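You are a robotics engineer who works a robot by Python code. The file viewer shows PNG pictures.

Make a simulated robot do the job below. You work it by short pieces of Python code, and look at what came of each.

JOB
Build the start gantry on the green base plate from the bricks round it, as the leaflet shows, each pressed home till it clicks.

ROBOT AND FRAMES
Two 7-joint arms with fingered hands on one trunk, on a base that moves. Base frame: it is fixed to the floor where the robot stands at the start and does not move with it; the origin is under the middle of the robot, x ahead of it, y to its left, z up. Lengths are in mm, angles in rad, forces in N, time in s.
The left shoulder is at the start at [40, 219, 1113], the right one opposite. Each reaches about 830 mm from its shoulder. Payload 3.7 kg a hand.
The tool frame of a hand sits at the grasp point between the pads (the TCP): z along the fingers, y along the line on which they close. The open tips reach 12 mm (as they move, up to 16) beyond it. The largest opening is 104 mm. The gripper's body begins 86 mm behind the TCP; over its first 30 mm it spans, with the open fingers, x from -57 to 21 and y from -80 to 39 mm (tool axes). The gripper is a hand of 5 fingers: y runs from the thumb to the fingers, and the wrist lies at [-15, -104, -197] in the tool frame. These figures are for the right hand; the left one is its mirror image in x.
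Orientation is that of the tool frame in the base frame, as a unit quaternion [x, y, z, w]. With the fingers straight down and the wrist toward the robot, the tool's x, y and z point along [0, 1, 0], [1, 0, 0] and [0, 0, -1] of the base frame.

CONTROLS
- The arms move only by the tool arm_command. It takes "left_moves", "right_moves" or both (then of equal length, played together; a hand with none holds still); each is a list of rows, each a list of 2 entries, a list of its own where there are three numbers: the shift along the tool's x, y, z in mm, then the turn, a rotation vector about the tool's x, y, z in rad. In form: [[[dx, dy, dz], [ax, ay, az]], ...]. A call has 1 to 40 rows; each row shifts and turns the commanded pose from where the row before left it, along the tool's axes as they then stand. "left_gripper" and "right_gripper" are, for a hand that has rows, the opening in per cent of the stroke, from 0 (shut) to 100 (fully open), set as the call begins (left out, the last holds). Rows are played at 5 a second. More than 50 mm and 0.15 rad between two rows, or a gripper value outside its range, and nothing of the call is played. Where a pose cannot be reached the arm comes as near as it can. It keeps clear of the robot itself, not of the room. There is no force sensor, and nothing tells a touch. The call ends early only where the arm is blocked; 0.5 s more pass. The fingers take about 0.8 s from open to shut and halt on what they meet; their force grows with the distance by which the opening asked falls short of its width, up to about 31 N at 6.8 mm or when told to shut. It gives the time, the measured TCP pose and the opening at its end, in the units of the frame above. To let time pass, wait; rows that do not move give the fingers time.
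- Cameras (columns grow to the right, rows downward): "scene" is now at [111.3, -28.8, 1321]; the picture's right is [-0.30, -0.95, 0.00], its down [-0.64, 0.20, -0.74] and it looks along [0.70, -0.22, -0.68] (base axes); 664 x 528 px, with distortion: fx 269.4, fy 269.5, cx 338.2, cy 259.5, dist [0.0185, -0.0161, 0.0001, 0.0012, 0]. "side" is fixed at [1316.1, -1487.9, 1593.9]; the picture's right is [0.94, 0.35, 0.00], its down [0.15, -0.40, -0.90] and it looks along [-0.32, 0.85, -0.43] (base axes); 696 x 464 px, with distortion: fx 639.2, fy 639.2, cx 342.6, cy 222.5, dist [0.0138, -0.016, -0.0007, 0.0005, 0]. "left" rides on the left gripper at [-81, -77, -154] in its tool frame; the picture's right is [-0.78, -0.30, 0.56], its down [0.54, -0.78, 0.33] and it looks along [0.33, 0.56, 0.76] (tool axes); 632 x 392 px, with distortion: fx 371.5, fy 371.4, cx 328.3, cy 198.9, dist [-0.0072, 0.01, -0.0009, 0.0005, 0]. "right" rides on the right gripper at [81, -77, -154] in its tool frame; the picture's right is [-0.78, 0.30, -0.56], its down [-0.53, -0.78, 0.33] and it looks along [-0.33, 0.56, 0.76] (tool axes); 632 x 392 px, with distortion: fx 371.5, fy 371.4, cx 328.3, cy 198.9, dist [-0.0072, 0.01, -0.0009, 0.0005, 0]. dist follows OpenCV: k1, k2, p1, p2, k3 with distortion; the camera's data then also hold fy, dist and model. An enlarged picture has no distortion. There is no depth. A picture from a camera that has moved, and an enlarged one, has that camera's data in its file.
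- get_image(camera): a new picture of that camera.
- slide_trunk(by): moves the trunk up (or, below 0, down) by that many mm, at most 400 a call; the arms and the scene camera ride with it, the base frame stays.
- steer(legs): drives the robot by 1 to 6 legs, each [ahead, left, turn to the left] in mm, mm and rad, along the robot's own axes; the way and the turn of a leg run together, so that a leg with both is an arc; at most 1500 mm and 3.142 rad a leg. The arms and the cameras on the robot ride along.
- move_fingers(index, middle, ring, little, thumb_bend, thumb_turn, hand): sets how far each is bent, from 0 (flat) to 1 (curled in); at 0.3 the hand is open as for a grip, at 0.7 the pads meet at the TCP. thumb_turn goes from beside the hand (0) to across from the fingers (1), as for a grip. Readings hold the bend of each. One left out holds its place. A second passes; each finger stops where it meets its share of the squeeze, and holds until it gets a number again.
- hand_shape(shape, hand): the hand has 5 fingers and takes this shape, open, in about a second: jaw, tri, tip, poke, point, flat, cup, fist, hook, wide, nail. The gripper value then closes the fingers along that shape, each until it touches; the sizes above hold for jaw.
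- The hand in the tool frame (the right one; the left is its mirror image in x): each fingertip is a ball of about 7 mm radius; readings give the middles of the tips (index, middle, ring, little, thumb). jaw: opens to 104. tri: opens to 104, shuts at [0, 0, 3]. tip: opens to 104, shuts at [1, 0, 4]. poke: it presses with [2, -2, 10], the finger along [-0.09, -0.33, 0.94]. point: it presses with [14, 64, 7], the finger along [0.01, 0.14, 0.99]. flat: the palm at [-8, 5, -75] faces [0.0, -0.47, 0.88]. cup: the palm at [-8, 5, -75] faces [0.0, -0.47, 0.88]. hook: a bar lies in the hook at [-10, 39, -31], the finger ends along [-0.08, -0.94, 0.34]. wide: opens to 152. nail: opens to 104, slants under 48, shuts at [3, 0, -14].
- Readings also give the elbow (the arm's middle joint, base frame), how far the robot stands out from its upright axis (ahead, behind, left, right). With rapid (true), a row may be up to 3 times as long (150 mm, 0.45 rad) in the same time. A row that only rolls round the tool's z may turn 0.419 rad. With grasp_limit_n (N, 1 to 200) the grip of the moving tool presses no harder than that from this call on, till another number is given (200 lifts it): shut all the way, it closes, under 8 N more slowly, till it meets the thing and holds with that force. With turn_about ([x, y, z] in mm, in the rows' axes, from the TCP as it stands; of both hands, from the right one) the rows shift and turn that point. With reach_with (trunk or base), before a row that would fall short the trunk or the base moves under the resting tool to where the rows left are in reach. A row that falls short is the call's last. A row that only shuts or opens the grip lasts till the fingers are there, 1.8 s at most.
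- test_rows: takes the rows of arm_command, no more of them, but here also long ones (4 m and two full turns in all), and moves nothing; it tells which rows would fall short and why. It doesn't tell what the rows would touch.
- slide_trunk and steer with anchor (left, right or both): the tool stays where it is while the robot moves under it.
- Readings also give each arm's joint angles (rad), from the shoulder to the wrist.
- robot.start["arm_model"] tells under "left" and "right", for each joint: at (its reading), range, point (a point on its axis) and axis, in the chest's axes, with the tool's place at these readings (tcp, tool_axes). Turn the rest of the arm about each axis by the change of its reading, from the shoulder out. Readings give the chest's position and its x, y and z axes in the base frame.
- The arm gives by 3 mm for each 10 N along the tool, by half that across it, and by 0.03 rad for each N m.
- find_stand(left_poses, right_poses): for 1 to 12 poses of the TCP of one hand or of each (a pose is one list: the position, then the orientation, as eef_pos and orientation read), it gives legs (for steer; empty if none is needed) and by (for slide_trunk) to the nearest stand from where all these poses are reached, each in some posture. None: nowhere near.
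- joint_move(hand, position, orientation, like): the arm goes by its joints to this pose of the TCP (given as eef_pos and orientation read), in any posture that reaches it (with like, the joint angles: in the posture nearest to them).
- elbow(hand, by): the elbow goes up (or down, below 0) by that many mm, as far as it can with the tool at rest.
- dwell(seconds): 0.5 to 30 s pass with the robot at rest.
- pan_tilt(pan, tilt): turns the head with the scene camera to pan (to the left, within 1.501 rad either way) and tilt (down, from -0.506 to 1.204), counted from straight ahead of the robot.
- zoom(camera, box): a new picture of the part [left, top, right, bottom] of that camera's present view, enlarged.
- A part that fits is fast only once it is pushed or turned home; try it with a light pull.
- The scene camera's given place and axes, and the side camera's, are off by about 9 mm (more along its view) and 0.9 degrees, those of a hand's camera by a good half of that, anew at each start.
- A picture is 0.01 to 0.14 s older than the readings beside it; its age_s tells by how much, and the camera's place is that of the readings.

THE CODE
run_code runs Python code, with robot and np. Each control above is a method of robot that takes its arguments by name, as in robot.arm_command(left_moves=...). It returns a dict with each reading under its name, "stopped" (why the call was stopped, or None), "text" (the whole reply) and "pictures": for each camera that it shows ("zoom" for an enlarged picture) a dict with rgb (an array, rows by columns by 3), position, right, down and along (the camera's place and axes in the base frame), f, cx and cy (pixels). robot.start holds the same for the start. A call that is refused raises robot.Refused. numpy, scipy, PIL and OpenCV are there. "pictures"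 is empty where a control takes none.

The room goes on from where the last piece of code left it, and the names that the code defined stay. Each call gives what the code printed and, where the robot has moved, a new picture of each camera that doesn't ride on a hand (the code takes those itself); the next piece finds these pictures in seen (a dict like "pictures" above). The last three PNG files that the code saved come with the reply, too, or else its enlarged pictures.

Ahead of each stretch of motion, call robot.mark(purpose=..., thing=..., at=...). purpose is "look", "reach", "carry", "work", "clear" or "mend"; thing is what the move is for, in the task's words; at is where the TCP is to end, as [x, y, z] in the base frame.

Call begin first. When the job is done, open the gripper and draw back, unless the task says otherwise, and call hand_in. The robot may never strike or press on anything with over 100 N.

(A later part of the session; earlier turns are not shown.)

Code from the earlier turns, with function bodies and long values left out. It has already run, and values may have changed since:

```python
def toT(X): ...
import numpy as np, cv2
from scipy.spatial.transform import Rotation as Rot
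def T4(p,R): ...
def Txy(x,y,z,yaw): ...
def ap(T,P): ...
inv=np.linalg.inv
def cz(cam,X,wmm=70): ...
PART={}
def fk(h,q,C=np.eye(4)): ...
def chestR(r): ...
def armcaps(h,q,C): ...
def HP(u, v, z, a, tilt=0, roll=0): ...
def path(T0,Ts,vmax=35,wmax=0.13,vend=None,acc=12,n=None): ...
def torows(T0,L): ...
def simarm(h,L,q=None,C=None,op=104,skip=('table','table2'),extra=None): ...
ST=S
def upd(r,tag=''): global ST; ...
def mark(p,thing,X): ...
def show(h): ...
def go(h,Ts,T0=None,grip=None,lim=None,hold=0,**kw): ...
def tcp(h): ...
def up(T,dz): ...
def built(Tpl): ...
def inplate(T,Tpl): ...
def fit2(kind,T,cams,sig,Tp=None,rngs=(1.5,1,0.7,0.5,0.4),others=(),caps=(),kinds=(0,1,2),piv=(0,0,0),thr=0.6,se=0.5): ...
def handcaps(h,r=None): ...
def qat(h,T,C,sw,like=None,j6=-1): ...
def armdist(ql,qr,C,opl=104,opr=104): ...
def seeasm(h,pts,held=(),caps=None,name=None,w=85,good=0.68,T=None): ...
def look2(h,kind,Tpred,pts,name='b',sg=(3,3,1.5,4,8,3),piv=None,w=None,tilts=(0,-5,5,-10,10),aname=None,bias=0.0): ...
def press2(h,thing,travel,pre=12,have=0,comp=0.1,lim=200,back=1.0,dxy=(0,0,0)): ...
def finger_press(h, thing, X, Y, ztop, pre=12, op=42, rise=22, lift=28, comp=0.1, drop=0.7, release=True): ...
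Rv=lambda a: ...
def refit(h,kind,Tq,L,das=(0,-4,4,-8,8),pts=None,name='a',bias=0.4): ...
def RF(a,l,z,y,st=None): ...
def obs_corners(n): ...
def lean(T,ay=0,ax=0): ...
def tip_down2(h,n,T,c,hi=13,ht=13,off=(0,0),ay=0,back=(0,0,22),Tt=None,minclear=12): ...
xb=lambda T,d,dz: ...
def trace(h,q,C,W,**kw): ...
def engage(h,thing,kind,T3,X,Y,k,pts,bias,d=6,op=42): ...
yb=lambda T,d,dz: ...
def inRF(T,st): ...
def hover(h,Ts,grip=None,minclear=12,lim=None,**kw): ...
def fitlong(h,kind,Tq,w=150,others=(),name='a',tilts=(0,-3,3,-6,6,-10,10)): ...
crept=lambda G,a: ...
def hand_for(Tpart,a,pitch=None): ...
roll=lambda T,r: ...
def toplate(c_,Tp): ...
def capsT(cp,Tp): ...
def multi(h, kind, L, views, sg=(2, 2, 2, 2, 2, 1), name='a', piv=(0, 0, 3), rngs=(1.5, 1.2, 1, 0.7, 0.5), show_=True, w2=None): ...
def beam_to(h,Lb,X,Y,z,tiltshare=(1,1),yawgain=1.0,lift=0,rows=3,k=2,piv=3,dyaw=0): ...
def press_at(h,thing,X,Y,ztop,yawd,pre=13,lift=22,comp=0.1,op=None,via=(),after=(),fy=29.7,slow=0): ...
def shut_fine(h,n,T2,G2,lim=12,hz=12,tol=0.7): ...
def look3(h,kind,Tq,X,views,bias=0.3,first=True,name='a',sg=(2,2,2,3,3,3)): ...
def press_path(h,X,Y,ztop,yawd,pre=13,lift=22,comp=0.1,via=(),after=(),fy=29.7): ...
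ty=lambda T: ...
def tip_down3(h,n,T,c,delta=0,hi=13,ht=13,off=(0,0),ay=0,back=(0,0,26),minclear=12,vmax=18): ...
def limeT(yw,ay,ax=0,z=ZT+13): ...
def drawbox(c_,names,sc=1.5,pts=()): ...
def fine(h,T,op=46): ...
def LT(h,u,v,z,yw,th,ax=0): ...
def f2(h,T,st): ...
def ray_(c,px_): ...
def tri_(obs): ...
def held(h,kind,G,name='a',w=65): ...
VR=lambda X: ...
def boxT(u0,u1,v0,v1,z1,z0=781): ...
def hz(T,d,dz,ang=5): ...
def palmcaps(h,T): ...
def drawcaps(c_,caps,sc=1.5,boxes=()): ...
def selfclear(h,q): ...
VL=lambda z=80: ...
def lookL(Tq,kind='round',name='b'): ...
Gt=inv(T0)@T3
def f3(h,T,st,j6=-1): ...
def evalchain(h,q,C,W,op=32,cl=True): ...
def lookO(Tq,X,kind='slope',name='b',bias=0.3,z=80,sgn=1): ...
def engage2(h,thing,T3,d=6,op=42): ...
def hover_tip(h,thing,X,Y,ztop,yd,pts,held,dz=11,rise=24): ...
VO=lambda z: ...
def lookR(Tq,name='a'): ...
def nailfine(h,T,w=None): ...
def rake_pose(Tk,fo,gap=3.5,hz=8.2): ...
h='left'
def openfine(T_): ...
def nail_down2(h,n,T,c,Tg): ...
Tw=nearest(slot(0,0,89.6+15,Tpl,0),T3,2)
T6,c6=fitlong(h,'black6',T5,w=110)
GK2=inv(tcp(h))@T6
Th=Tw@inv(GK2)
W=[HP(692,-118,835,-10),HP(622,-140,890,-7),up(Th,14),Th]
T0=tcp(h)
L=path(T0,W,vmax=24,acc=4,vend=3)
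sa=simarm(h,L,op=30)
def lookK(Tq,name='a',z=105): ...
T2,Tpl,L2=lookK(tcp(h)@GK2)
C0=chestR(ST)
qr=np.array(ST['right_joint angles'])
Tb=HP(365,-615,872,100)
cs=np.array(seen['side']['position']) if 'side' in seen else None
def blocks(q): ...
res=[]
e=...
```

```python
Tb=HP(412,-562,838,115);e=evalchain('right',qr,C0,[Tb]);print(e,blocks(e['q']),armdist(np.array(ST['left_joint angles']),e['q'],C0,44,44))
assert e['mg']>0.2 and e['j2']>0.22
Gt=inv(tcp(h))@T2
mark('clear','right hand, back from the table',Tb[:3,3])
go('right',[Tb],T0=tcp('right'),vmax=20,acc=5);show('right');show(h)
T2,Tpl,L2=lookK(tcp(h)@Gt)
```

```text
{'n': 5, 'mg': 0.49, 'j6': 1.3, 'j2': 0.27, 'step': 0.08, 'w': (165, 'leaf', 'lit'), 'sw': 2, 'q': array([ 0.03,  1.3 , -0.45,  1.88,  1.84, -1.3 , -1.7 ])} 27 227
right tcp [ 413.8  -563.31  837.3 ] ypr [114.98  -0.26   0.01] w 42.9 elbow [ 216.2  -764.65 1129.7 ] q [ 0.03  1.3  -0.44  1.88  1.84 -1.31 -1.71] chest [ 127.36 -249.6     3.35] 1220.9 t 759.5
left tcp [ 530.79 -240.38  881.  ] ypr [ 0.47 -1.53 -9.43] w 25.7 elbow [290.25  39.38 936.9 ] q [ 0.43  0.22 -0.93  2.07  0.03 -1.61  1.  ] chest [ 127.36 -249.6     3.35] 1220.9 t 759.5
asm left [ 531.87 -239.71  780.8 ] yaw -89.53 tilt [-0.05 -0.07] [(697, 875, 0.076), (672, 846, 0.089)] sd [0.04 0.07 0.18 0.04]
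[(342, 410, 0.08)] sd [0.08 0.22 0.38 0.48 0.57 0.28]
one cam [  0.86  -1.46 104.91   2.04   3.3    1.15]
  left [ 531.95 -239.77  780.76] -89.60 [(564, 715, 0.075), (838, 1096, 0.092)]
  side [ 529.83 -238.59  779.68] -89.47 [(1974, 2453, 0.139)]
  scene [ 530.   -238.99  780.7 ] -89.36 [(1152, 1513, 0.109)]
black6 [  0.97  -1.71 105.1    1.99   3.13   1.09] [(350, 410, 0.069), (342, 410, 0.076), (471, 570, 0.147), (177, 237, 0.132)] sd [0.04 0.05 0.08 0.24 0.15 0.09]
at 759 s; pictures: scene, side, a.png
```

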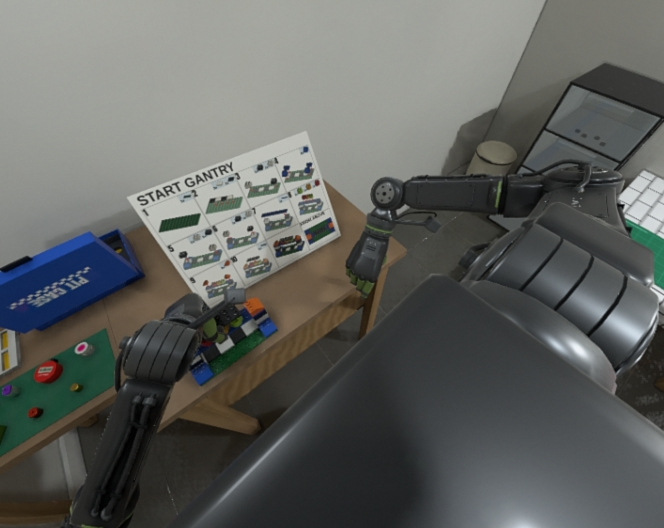

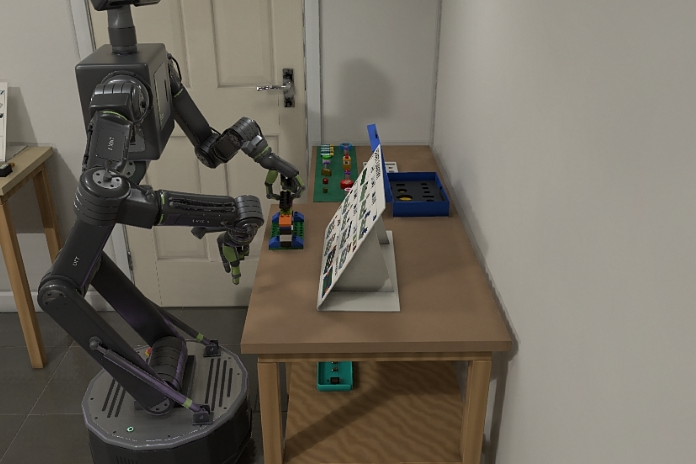

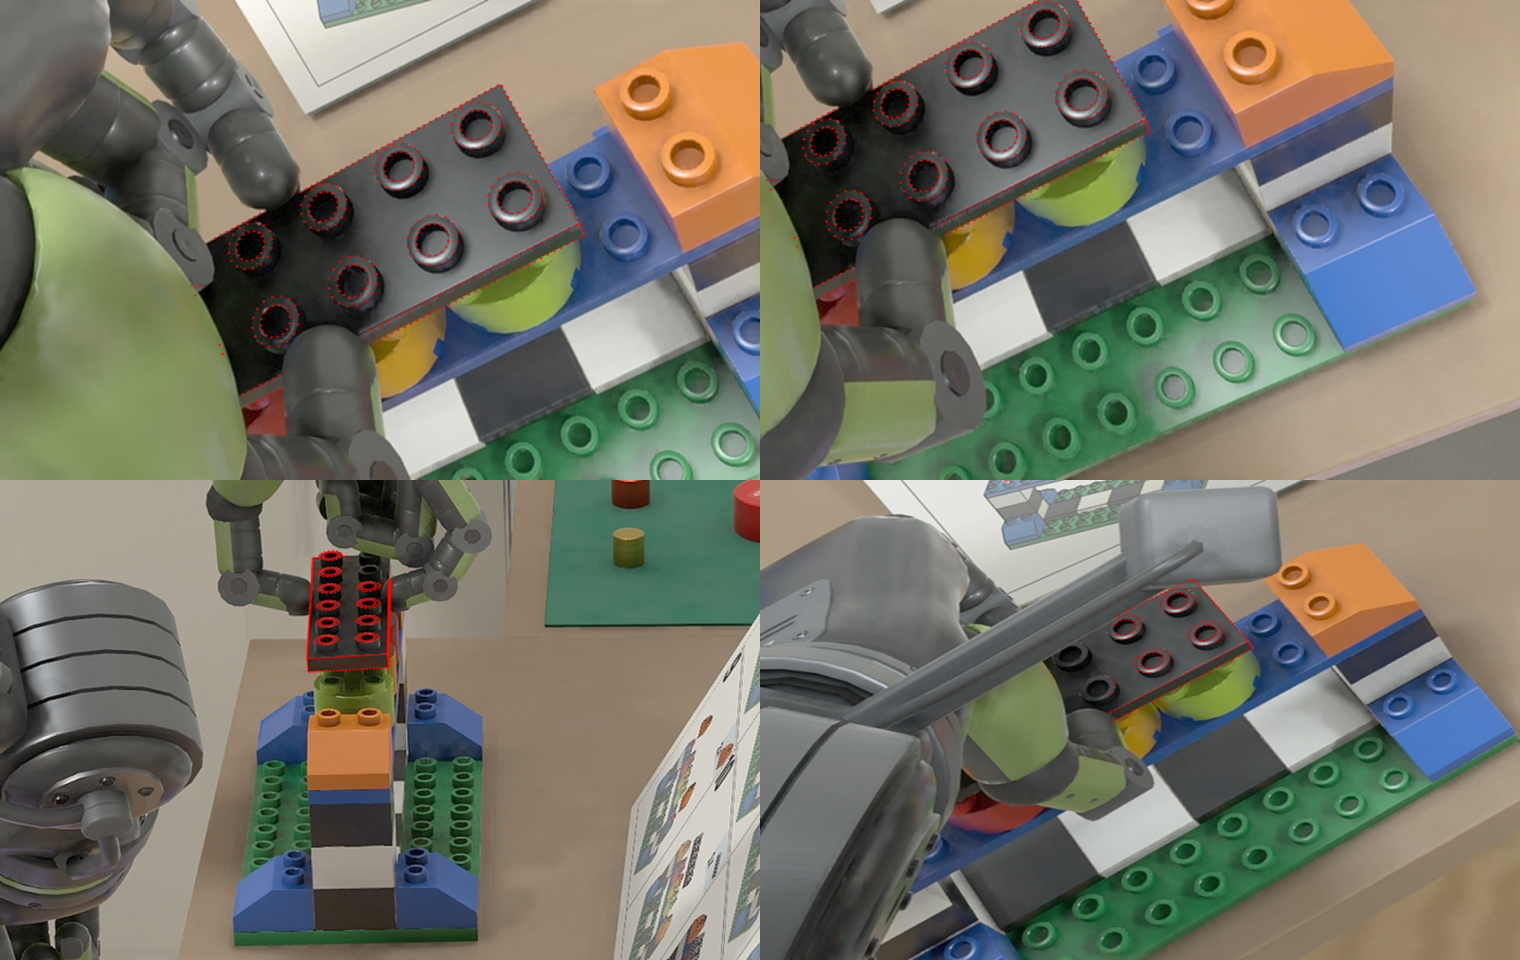

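```python
mark('carry','black 2x6 plate',up(tcp(h),-12)[:3,3])
Lq=beam_to(h,L2,0,0,95.2,tiltshare=(1,1),k=0)
T3,Tpl,L3=lookK(PART['G'][1]@Lq,z=98)
```

```text
move [ 2.29  1.26  9.8   2.13 -3.16  0.67]
left tcp [ 531.58 -239.3   871.7 ] ypr [ -0.57   0.42 -12.17] w 25.6 elbow [284.1   44.37 940.3 ] q [ 0.4   0.25 -0.89  2.05  0.09 -1.54  0.99] chest [ 127.22 -249.65    3.35] 1220.9 t 760.3
asm left [ 529.41 -241.07  781.38] yaw -89.44 tilt [-0.   -0.13] [(650, 830, 0.067), (682, 810, 0.087)] sd [0.04 0.07 0.18 0.04]
[(337, 409, 0.072)] sd [0.08 0.21 0.38 0.47 0.58 0.28]
one cam [-0.02 -0.32 94.22 -0.43  0.6  -0.82]
  left [ 529.49 -241.1   781.33] -89.50 [(616, 772, 0.08), (813, 1066, 0.087)]
  side [ 529.58 -237.17  779.02] -89.46 [(1875, 2343, 0.13)]
  scene [ 530.16 -239.08  780.57] -89.40 [(1178, 1531, 0.105)]
black6 [ 0.04 -0.6  94.54 -0.48  0.47 -0.85] [(348, 408, 0.073), (340, 408, 0.077), (482, 578, 0.143), (236, 294, 0.134)] sd [0.04 0.05 0.08 0.23 0.14 0.09]
at 760 s; pictures: scene, side, a.png
```

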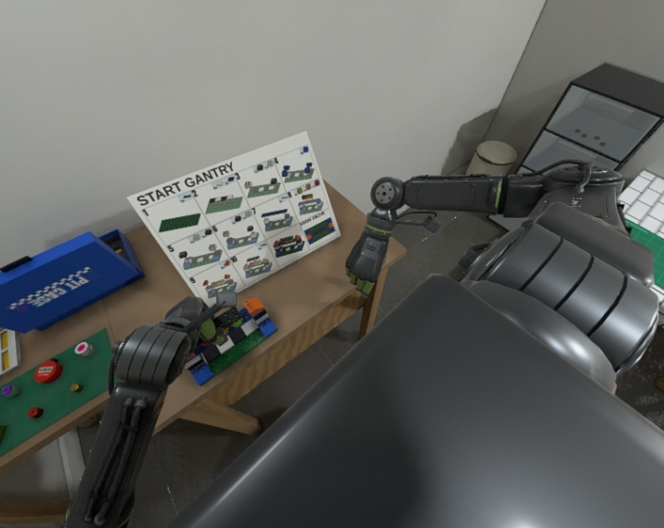

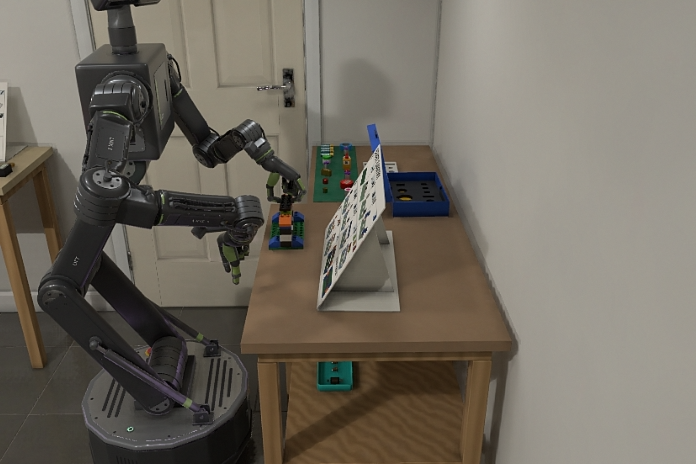

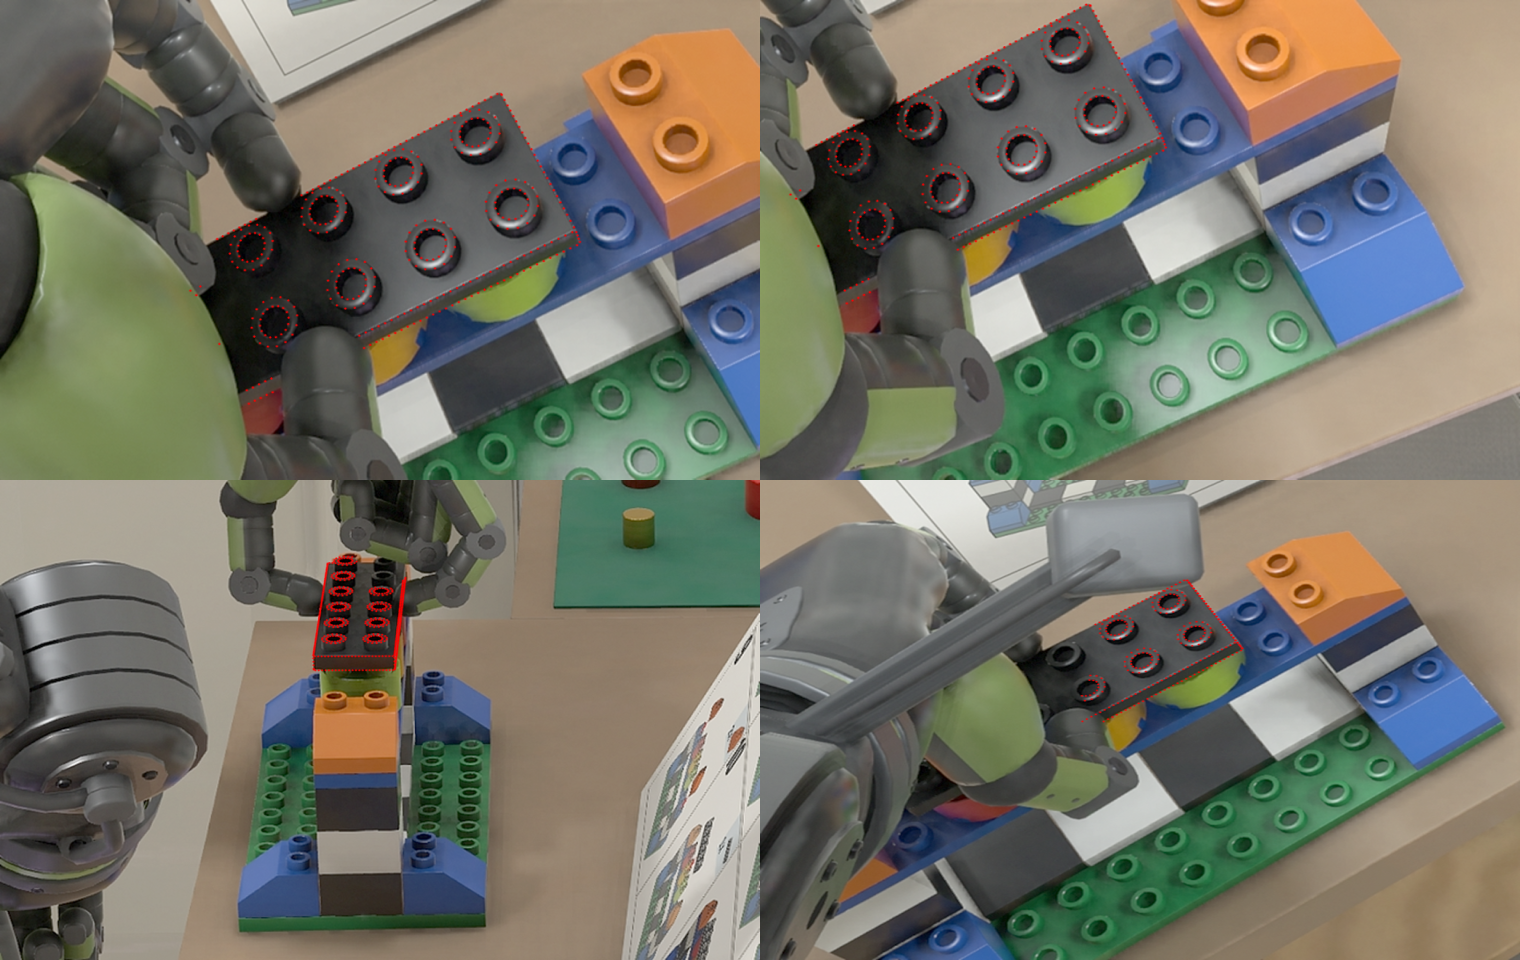

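```python
Lq=beam_to(h,L3,0,0,93.6,tiltshare=(0,0),yawgain=0.85,k=0,rows=2)
T3,Tpl,L3=lookK(PART['G'][1]@Lq,z=97)
```

```text
move [ 0.29  0.57  0.9  -0.15 -0.   -0.71]
left tcp [ 531.39 -237.16  869.5 ] ypr [ -0.12   0.12 -12.48] w 25.7 elbow [278.85  47.35 938.6 ] q [ 0.39  0.25 -0.89  2.05  0.08 -1.53  1.  ] chest [ 127.32 -249.69    3.35] 1220.9 t 761.7
asm left [ 530.38 -240.49  780.68] yaw -89.75 tilt [-0.06 -0.14] [(694, 885, 0.072), (685, 827, 0.077)] sd [0.05 0.06 0.17 0.04]
[(334, 413, 0.078)] sd [0.08 0.21 0.38 0.47 0.57 0.28]
one cam [-0.12  0.1  93.41 -0.24  0.23  0.15]
  left [ 530.48 -240.55  780.59] -89.82 [(611, 773, 0.084), (821, 1071, 0.087)]
  side [ 529.53 -237.76  779.78] -89.71 [(1853, 2320, 0.135)]
  scene [ 529.8  -237.8   780.71] -89.66 [(1171, 1519, 0.106)]
black6 [-0.07 -0.08 93.53 -0.2   0.13  0.15] [(343, 413, 0.067), (338, 413, 0.068), (461, 569, 0.139), (227, 289, 0.116)] sd [0.04 0.05 0.08 0.23 0.14 0.09]
at 762 s; pictures: scene, side, a.png
```

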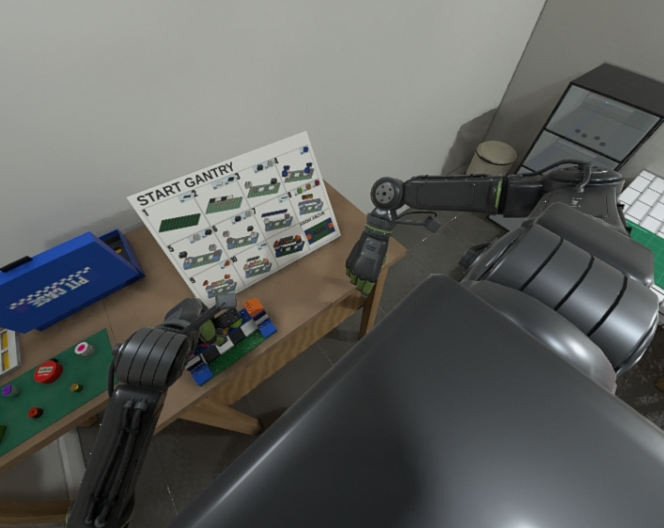

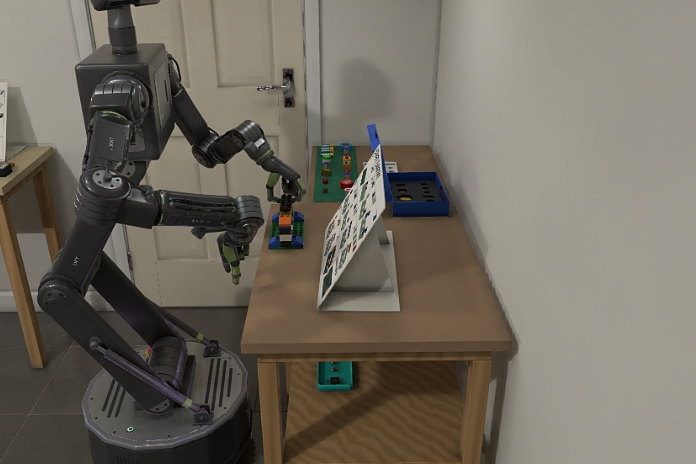

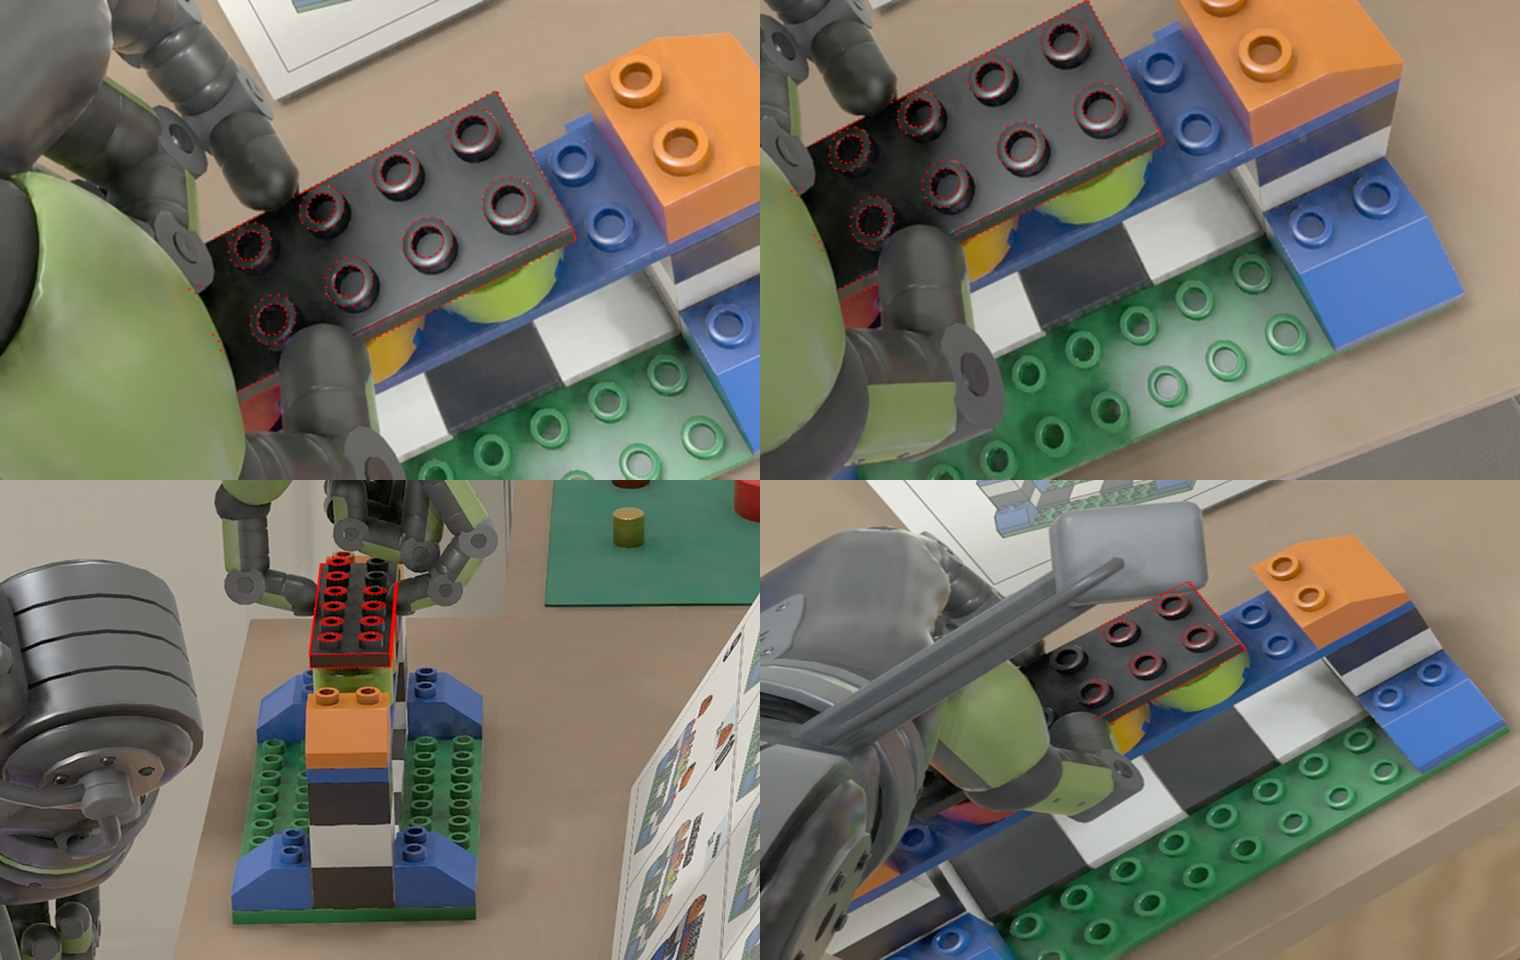

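```python
T0=tcp(h);mark('work','black 2x6 plate',up(T0,-1.2)[:3,3])
upd(robot.arm_command(left_moves=torows(T0,[up(T0,-0.8),up(T0,-1.5)])),'go')
mark('clear','black 2x6 plate',tcp(h)[:3,3])
upd(robot.arm_command(left_moves=[[[0,0,0],[0,0,0]]],left_gripper=40,grasp_limit_n=5),'go');show(h)
T4_,Tpl,L4=lookK(Tpl@Txy(0,0,93,0)@T4(np.zeros(3),L3[:3,:3]),z=97)
print(ap(inv(Tpl)@tcp(h),np.array(ST['left_fingertips'])[[0,4]]).ravel())
```

```text
left tcp [ 531.81 -237.98  869.5 ] ypr [ -0.12   0.12 -12.48] w 42.7 elbow [281.2   44.94 939.4 ] q [ 0.39  0.25 -0.89  2.05  0.08 -1.52  1.  ] chest [ 126.99 -249.44    3.35] 1220.4 t 763.8
asm left [ 531.93 -238.62  781.77] yaw -89.77 tilt [-0.03 -0.13] [(709, 887, 0.074), (642, 778, 0.084)] sd [0.05 0.07 0.18 0.04]
[(354, 435, 0.074)] sd [0.08 0.21 0.39 0.45 0.58 0.28]
one cam [-0.1   0.13 93.07 -0.13  0.15  0.17]
  left [ 532.04 -238.67  781.71] -89.84 [(627, 783, 0.076), (814, 1069, 0.088)]
  side [ 529.72 -235.86  779.15] -89.76 [(1855, 2324, 0.13)]
  scene [ 530.11 -237.5   780.71] -89.69 [(1177, 1517, 0.108)]
black6 [-0.06 -0.1  93.3  -0.09  0.05  0.13] [(363, 435, 0.072), (357, 435, 0.071), (488, 572, 0.129), (227, 299, 0.115)] sd [0.04 0.05 0.08 0.22 0.14 0.09]
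[ -1.72  28.68 101.96  -2.5  -28.12 102.06]
at 764 s; pictures: scene, side, a.png
```

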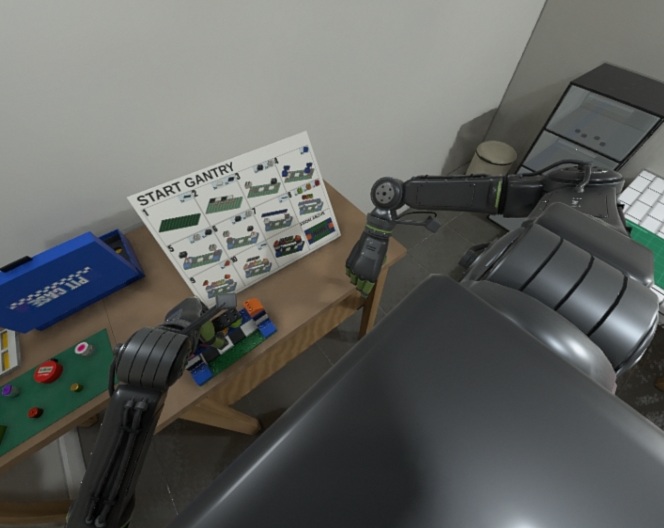

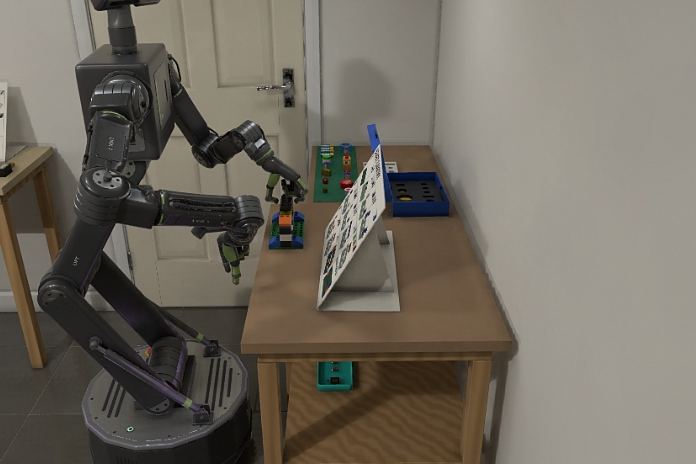

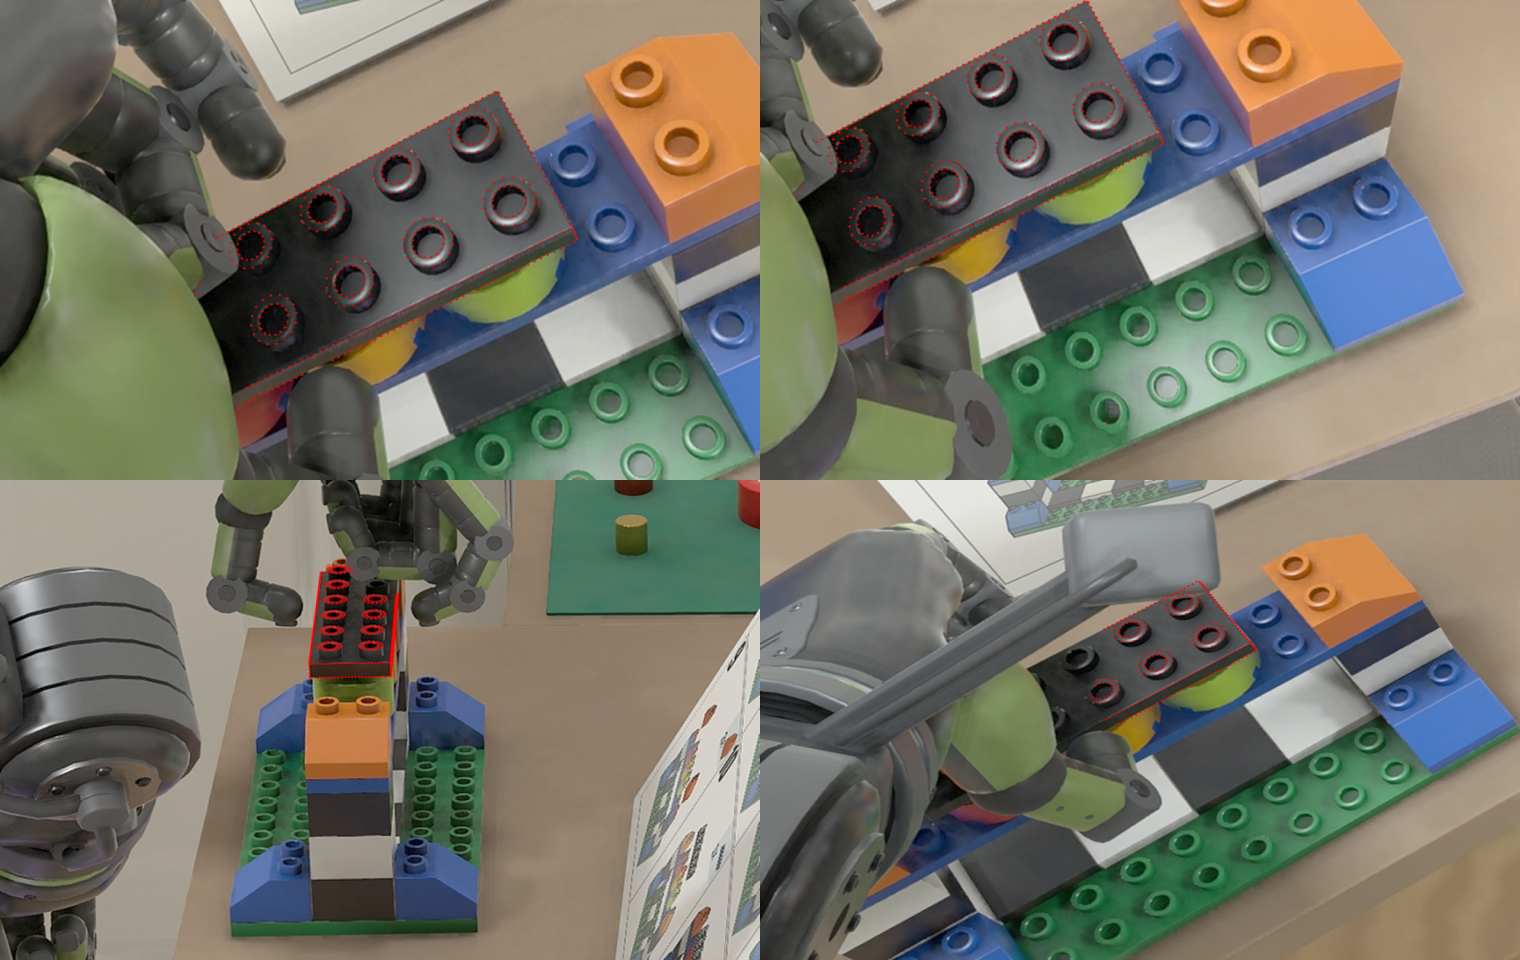

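```python
yd=-8;Tu=HP(0,0,0,yd);tipT=lambda X,z:T4(ap(PART['G'][1],[X,0,z])-Tu[:3,:3]@[-0.2,29.7,10.5],Tu[:3,:3])
Ta=tipT(0,96+20);T0=tcp(h);W=[up(T0,20),Ta];L=path(T0,W,vmax=18,acc=6);sa=simarm(h,L,op=44);print(len(L),sa,toT(Ta[:3,3]))
fn=np.array(ST['left_fingertips'])[[0,4]]
for X in L: print(ap(inv(Tpl)@X,fn).ravel().round(1))
assert sa['margin']>0.1
mark('work','black 2x6 plate',tipT(0,96)[:3,3])
upd(robot.arm_command(left_moves=torows(T0,L)),'go')
upd(robot.hand_shape(shape='tip',hand='left'),'sh');show(h)
Tpl,cams=seeasm(h,[(30,-10,62),(30,-30,10)],held=[('black6',Tpl@L4)],name='a');PART['G'][1]=Tpl
print(ap(inv(Tpl)@tcp(h),np.array(ST['left_fingertips'])[[0,4]]).ravel())
```

```text
6 {'q': array([ 0.52,  0.21, -1.  ,  2.14,  0.08, -1.8 ,  0.88]), 'err': np.float64(0.0), 'margin': np.float64(0.2), 'sw': -56, 'worst': [(87, 'leaf', 'fing', 0), (146, 'supL', 'fing', 1), (163, 'legFL', 'fing', 0)]} [ 502.94 -234.31  908.21]
[ -1.7  28.7 107.2  -2.5 -28.1 107.3]
[ -1.7  28.6 117.3  -2.5 -28.2 117.4]
[ -1.2  23.7 130.8  -3.2 -33.1 130.8]
[  0.2  11.  137.8  -5.  -45.5 137.7]
[  1.1   2.2 140.2  -6.3 -54.1 140.2]
[  1.6  -2.4 140.9  -7.  -58.6 141.1]
left tcp [ 499.26 -233.56  907.4 ] ypr [-7.96  0.41 -0.03] w 99.6 elbow [312.57  35.7  956.2 ] q [ 0.52  0.22 -1.01  2.16  0.09 -1.81  0.89] chest [ 126.95 -249.53    3.35] 1220.2 t 766.4
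asm left [ 530.27 -237.89  780.68] yaw -89.79 tilt [ 0.04 -0.35] [(664, 910, 0.089), (690, 899, 0.073)] sd [0.04 0.09 0.19 0.04]
[  2.9   22.98 121.05 -12.21 -89.11 124.19]
at 766 s; pictures: scene, side, a.png
```

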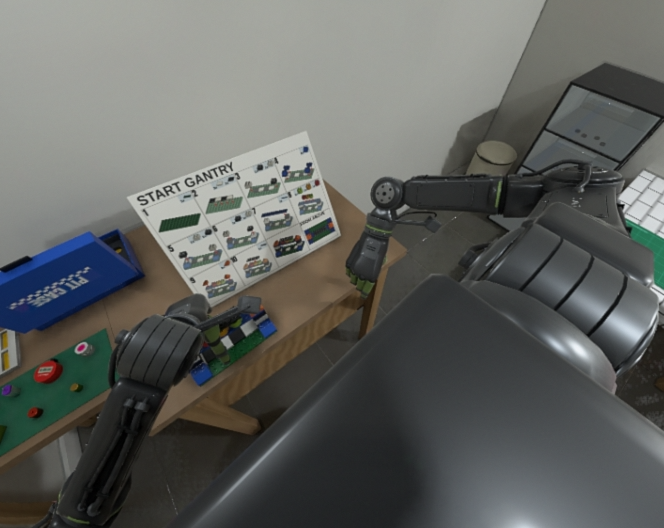

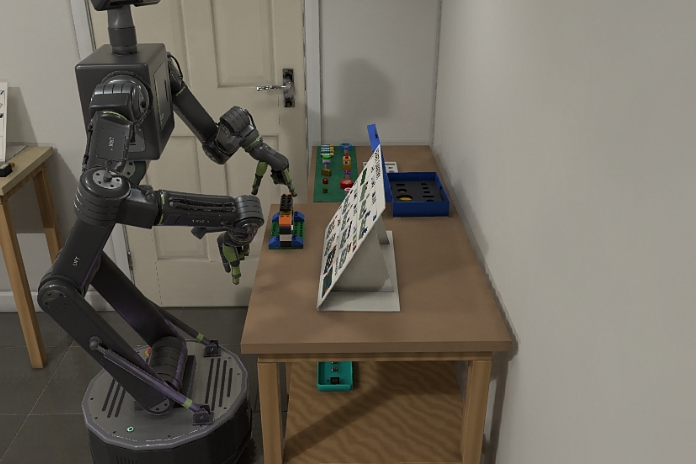

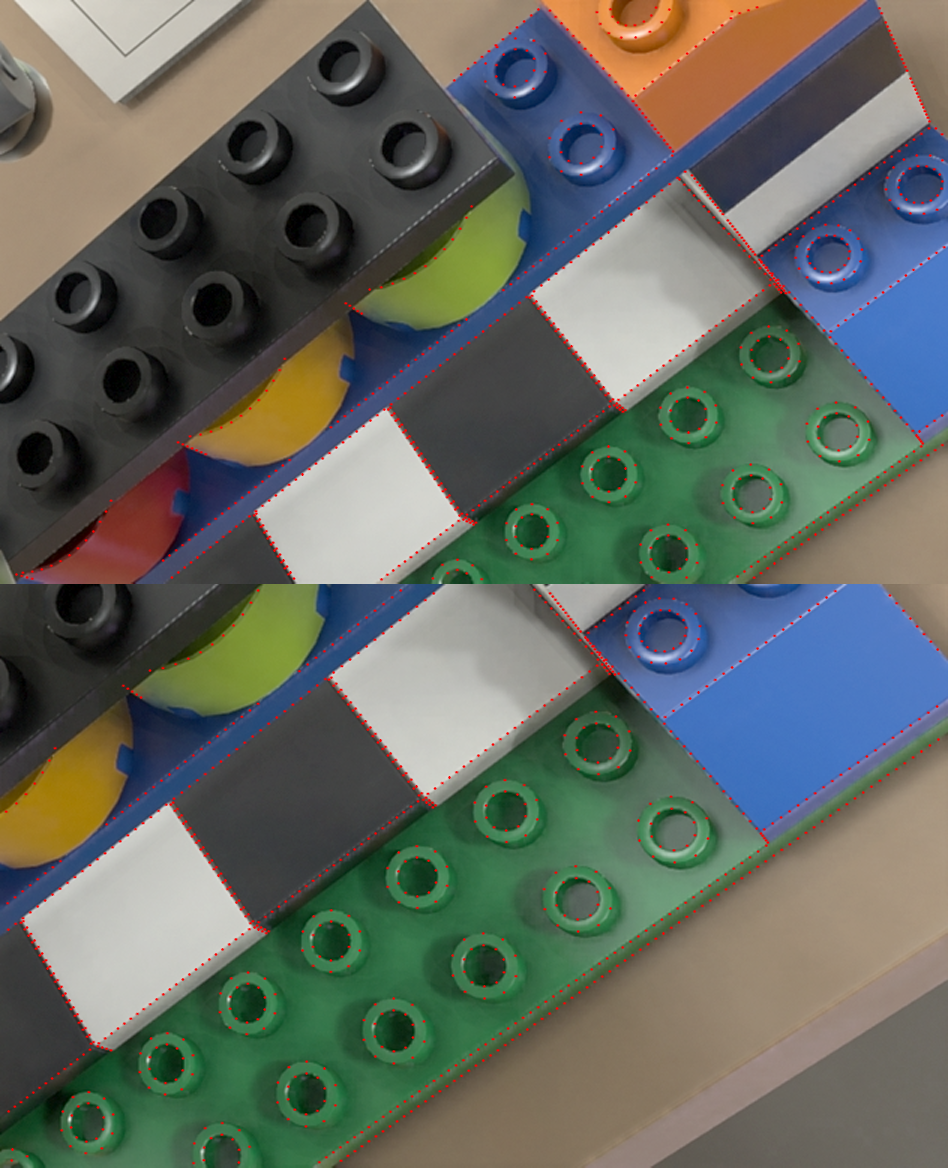

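```python
press_at(h,'black 2x6 plate',0,0,96.0,-8,op=42,slow=2,lift=17)
def ends(L): return [round(float(ap(L,[x,0,0])[2]),2) for x in (-40,0,40)]
def lookK2(z0=90,name='a'):
    Tpl=PART['G'][1];best=None
    Tpl,cams=seeasm(h,[(30,-10,62),(30,-30,10)],held=[('black6',Tpl@Txy(0,0,91,0))],name=None);PART['G'][1]=Tpl
    cp=handcaps(h);c2=cz(h,ap(Tpl,[5,0,95]),120)
    for zz in (89.6,91.3,93):
        for ty_ in (0,-2,2):
            Ti=Tpl@T4([0,0,zz],Rot.from_euler('y',ty_,degrees=True).as_matrix())
            Tx,st,sd=fit2('black6',Ti,[c2],(0.3,0.3,2,1.5,2,0.3),caps=cp,others=built(Tpl),piv=(0,0,3),rngs=(1.2,1,0.7,0.5))
            if best is None or st[0][0]>best[0]: best=(st[0][0],Tx,st)
    print('one cam',inplate(best[1],Tpl),best[2],ends(inv(Tpl)@best[1]))
    V={'left':[((10,0,95),100),((30,-15,45),110)],'side':[((50,10,72),80)],'scene':[((10,-5,65),130)]}
    L=multi(h,'black6',inv(Tpl)@best[1],V,sg=(1,1,2,2,2,1),name=name,piv=(0,0,3));print('ends',ends(L));return L
L5=lookK2()
```

```text
15 0.21 [(122, 'leaf', 'fing', 9)]
left tcp [ 502.52 -234.83  905.1 ] ypr [-8.06  0.05  0.25] w 44.6 elbow [314.58  34.52 953.2 ] q [ 0.52  0.21 -1.01  2.15  0.07 -1.81  0.88] chest [ 126.95 -249.53    3.34] 1220.2 t 770.6
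[  0.5  29.4   3.3   0.4 -28.1   2.9]
asm left [ 530.49 -238.71  781.19] yaw -89.76 tilt [-0.05 -0.32] [(668, 885, 0.077), (675, 849, 0.066)] sd [0.04 0.1  0.2  0.04]
one cam [-0.12  0.04 92.35 -0.8   0.47  0.12] [(461, 606, 0.078)] [92.68, 92.35, 92.01]
  left [ 530.59 -238.79  781.2 ] -89.84 [(681, 923, 0.099), (947, 1237, 0.102)]
  side [ 530.27 -236.58  779.23] -89.75 [(1861, 2352, 0.128)]
  scene [ 528.88 -237.94  779.22] -89.68 [(626, 1412, 0.236)]
black6 [-0.04 -0.19 92.56 -0.93  0.37  0.14] [(463, 604, 0.069), (448, 604, 0.067), (486, 634, 0.18), (79, 198, 0.233)] sd [0.04 0.05 0.07 0.19 0.12 0.08]
ends [92.82, 92.56, 92.3]
at 771 s; pictures: scene, side, a.png
```

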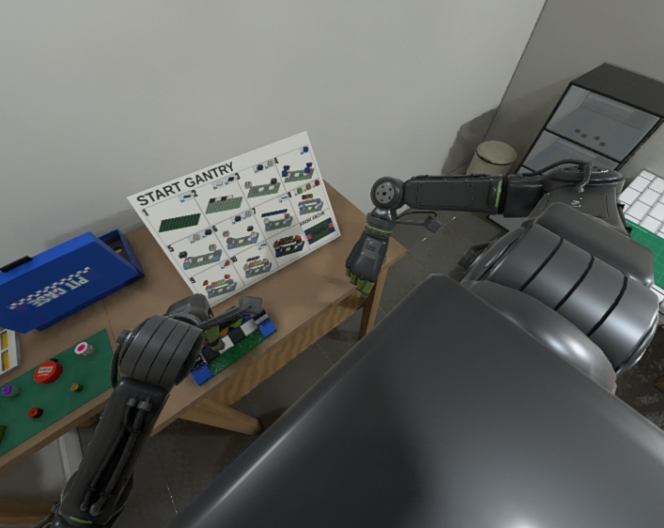

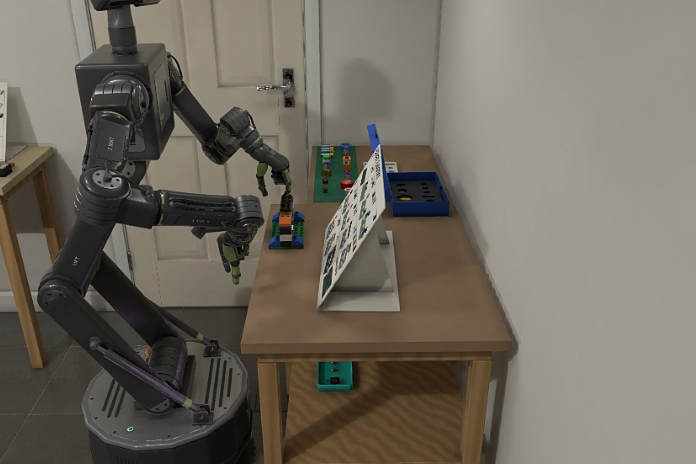

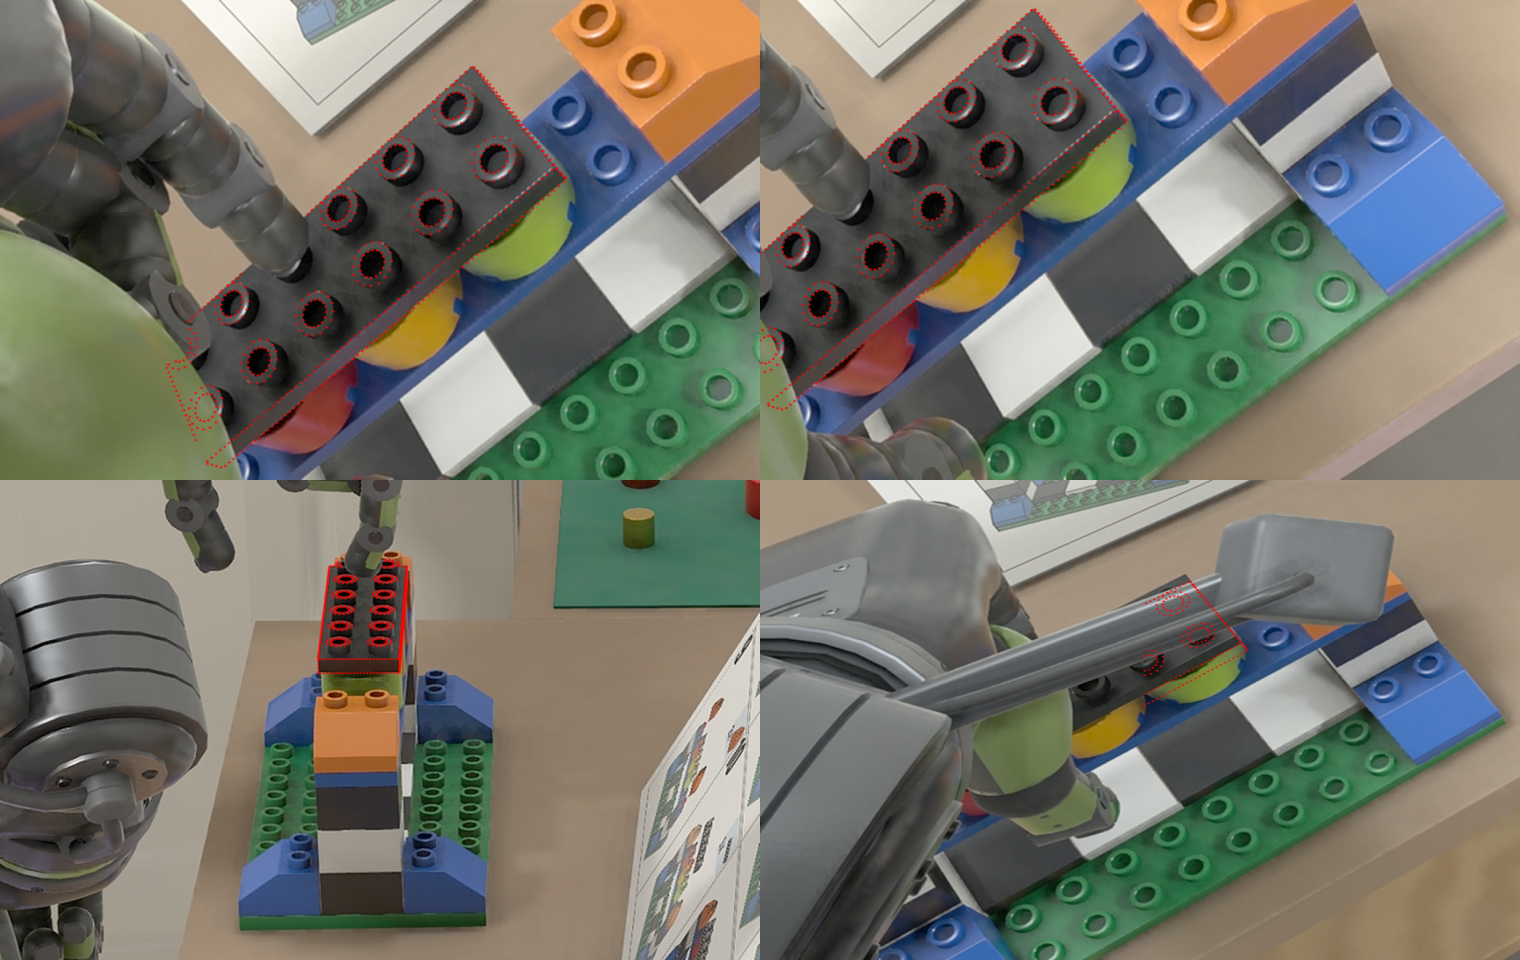

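```python
press_at(h,'black 2x6 plate',32,0,96.0,-8,via=[tipT(24,96+16)],lift=17)
def lookK2(name='a',X=10):
    Tpl=PART['G'][1];best=None
    Tpl,cams=seeasm(h,[(X+20,-10,62),(X+20,-30,10)],held=[('black6',Tpl@Txy(0,0,91,0))],name=None);PART['G'][1]=Tpl
    cp=handcaps(h);c2=cz(h,ap(Tpl,[5,0,95]),120)
    for zz in (89.6,91.2,92.8):
        for ty_ in (0,-2.2,2.2):
            Ti=Tpl@T4([0,0,zz],Rot.from_euler('y',ty_,degrees=True).as_matrix())
            Tx,st,sd=fit2('black6',Ti,[c2],(0.3,0.3,2,1.5,2,0.3),caps=cp,others=built(Tpl),piv=(0,0,3),rngs=(1.2,1,0.7,0.5))
            if best is None or st[0][0]>best[0]: best=(st[0][0],Tx,st)
    print('one cam',inplate(best[1],Tpl),best[2],ends(inv(Tpl)@best[1]))
    V={'left':[((10,0,95),100),((X+20,-15,45),110)],'side':[((50,10,72),80)]}
    L=multi(h,'black6',inv(Tpl)@best[1],V,sg=(1,1,2,2,2,1),name=name,piv=(0,0,3));print('ends',ends(L));return L
L5=lookK2(X=20)
```

```text
15 0.2 [(121, 'leaf', 'fing', 9)]
left tcp [ 500.96 -266.52  904.9 ] ypr [-8.06  0.27 -0.21] w 42.5 elbow [322.38   6.25 954.3 ] q [ 0.53  0.12 -1.05  2.08  0.03 -1.82  0.91] chest [ 127.67 -249.62    3.35] 1220.9 t 774.0
[  0.5  29.4   3.3   0.4 -28.1   2.9]
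asm left [ 530.47 -240.28  780.8 ] yaw -89.87 tilt [ 0.04 -0.18] [(761, 888, 0.071), (660, 780, 0.073)] sd [0.04 0.1  0.21 0.05]
one cam [-0.1   0.02 92.43 -1.51  3.62  0.05] [(290, 361, 0.062)] [94.95, 92.43, 89.9]
  left [ 530.56 -240.33  780.82] -89.93 [(581, 745, 0.094), (860, 1060, 0.087)]
  side [ 530.51 -237.83  779.76] -89.76 [(1846, 2317, 0.133)]
black6 [-0.06 -0.14 92.64 -1.57  3.67  0.04] [(297, 361, 0.06), (296, 361, 0.053), (418, 520, 0.152)] sd [0.05 0.06 0.09 0.25 0.16 0.1 ]
ends [95.21, 92.64, 90.08]
at 774 s; pictures: scene, side, a.png
```

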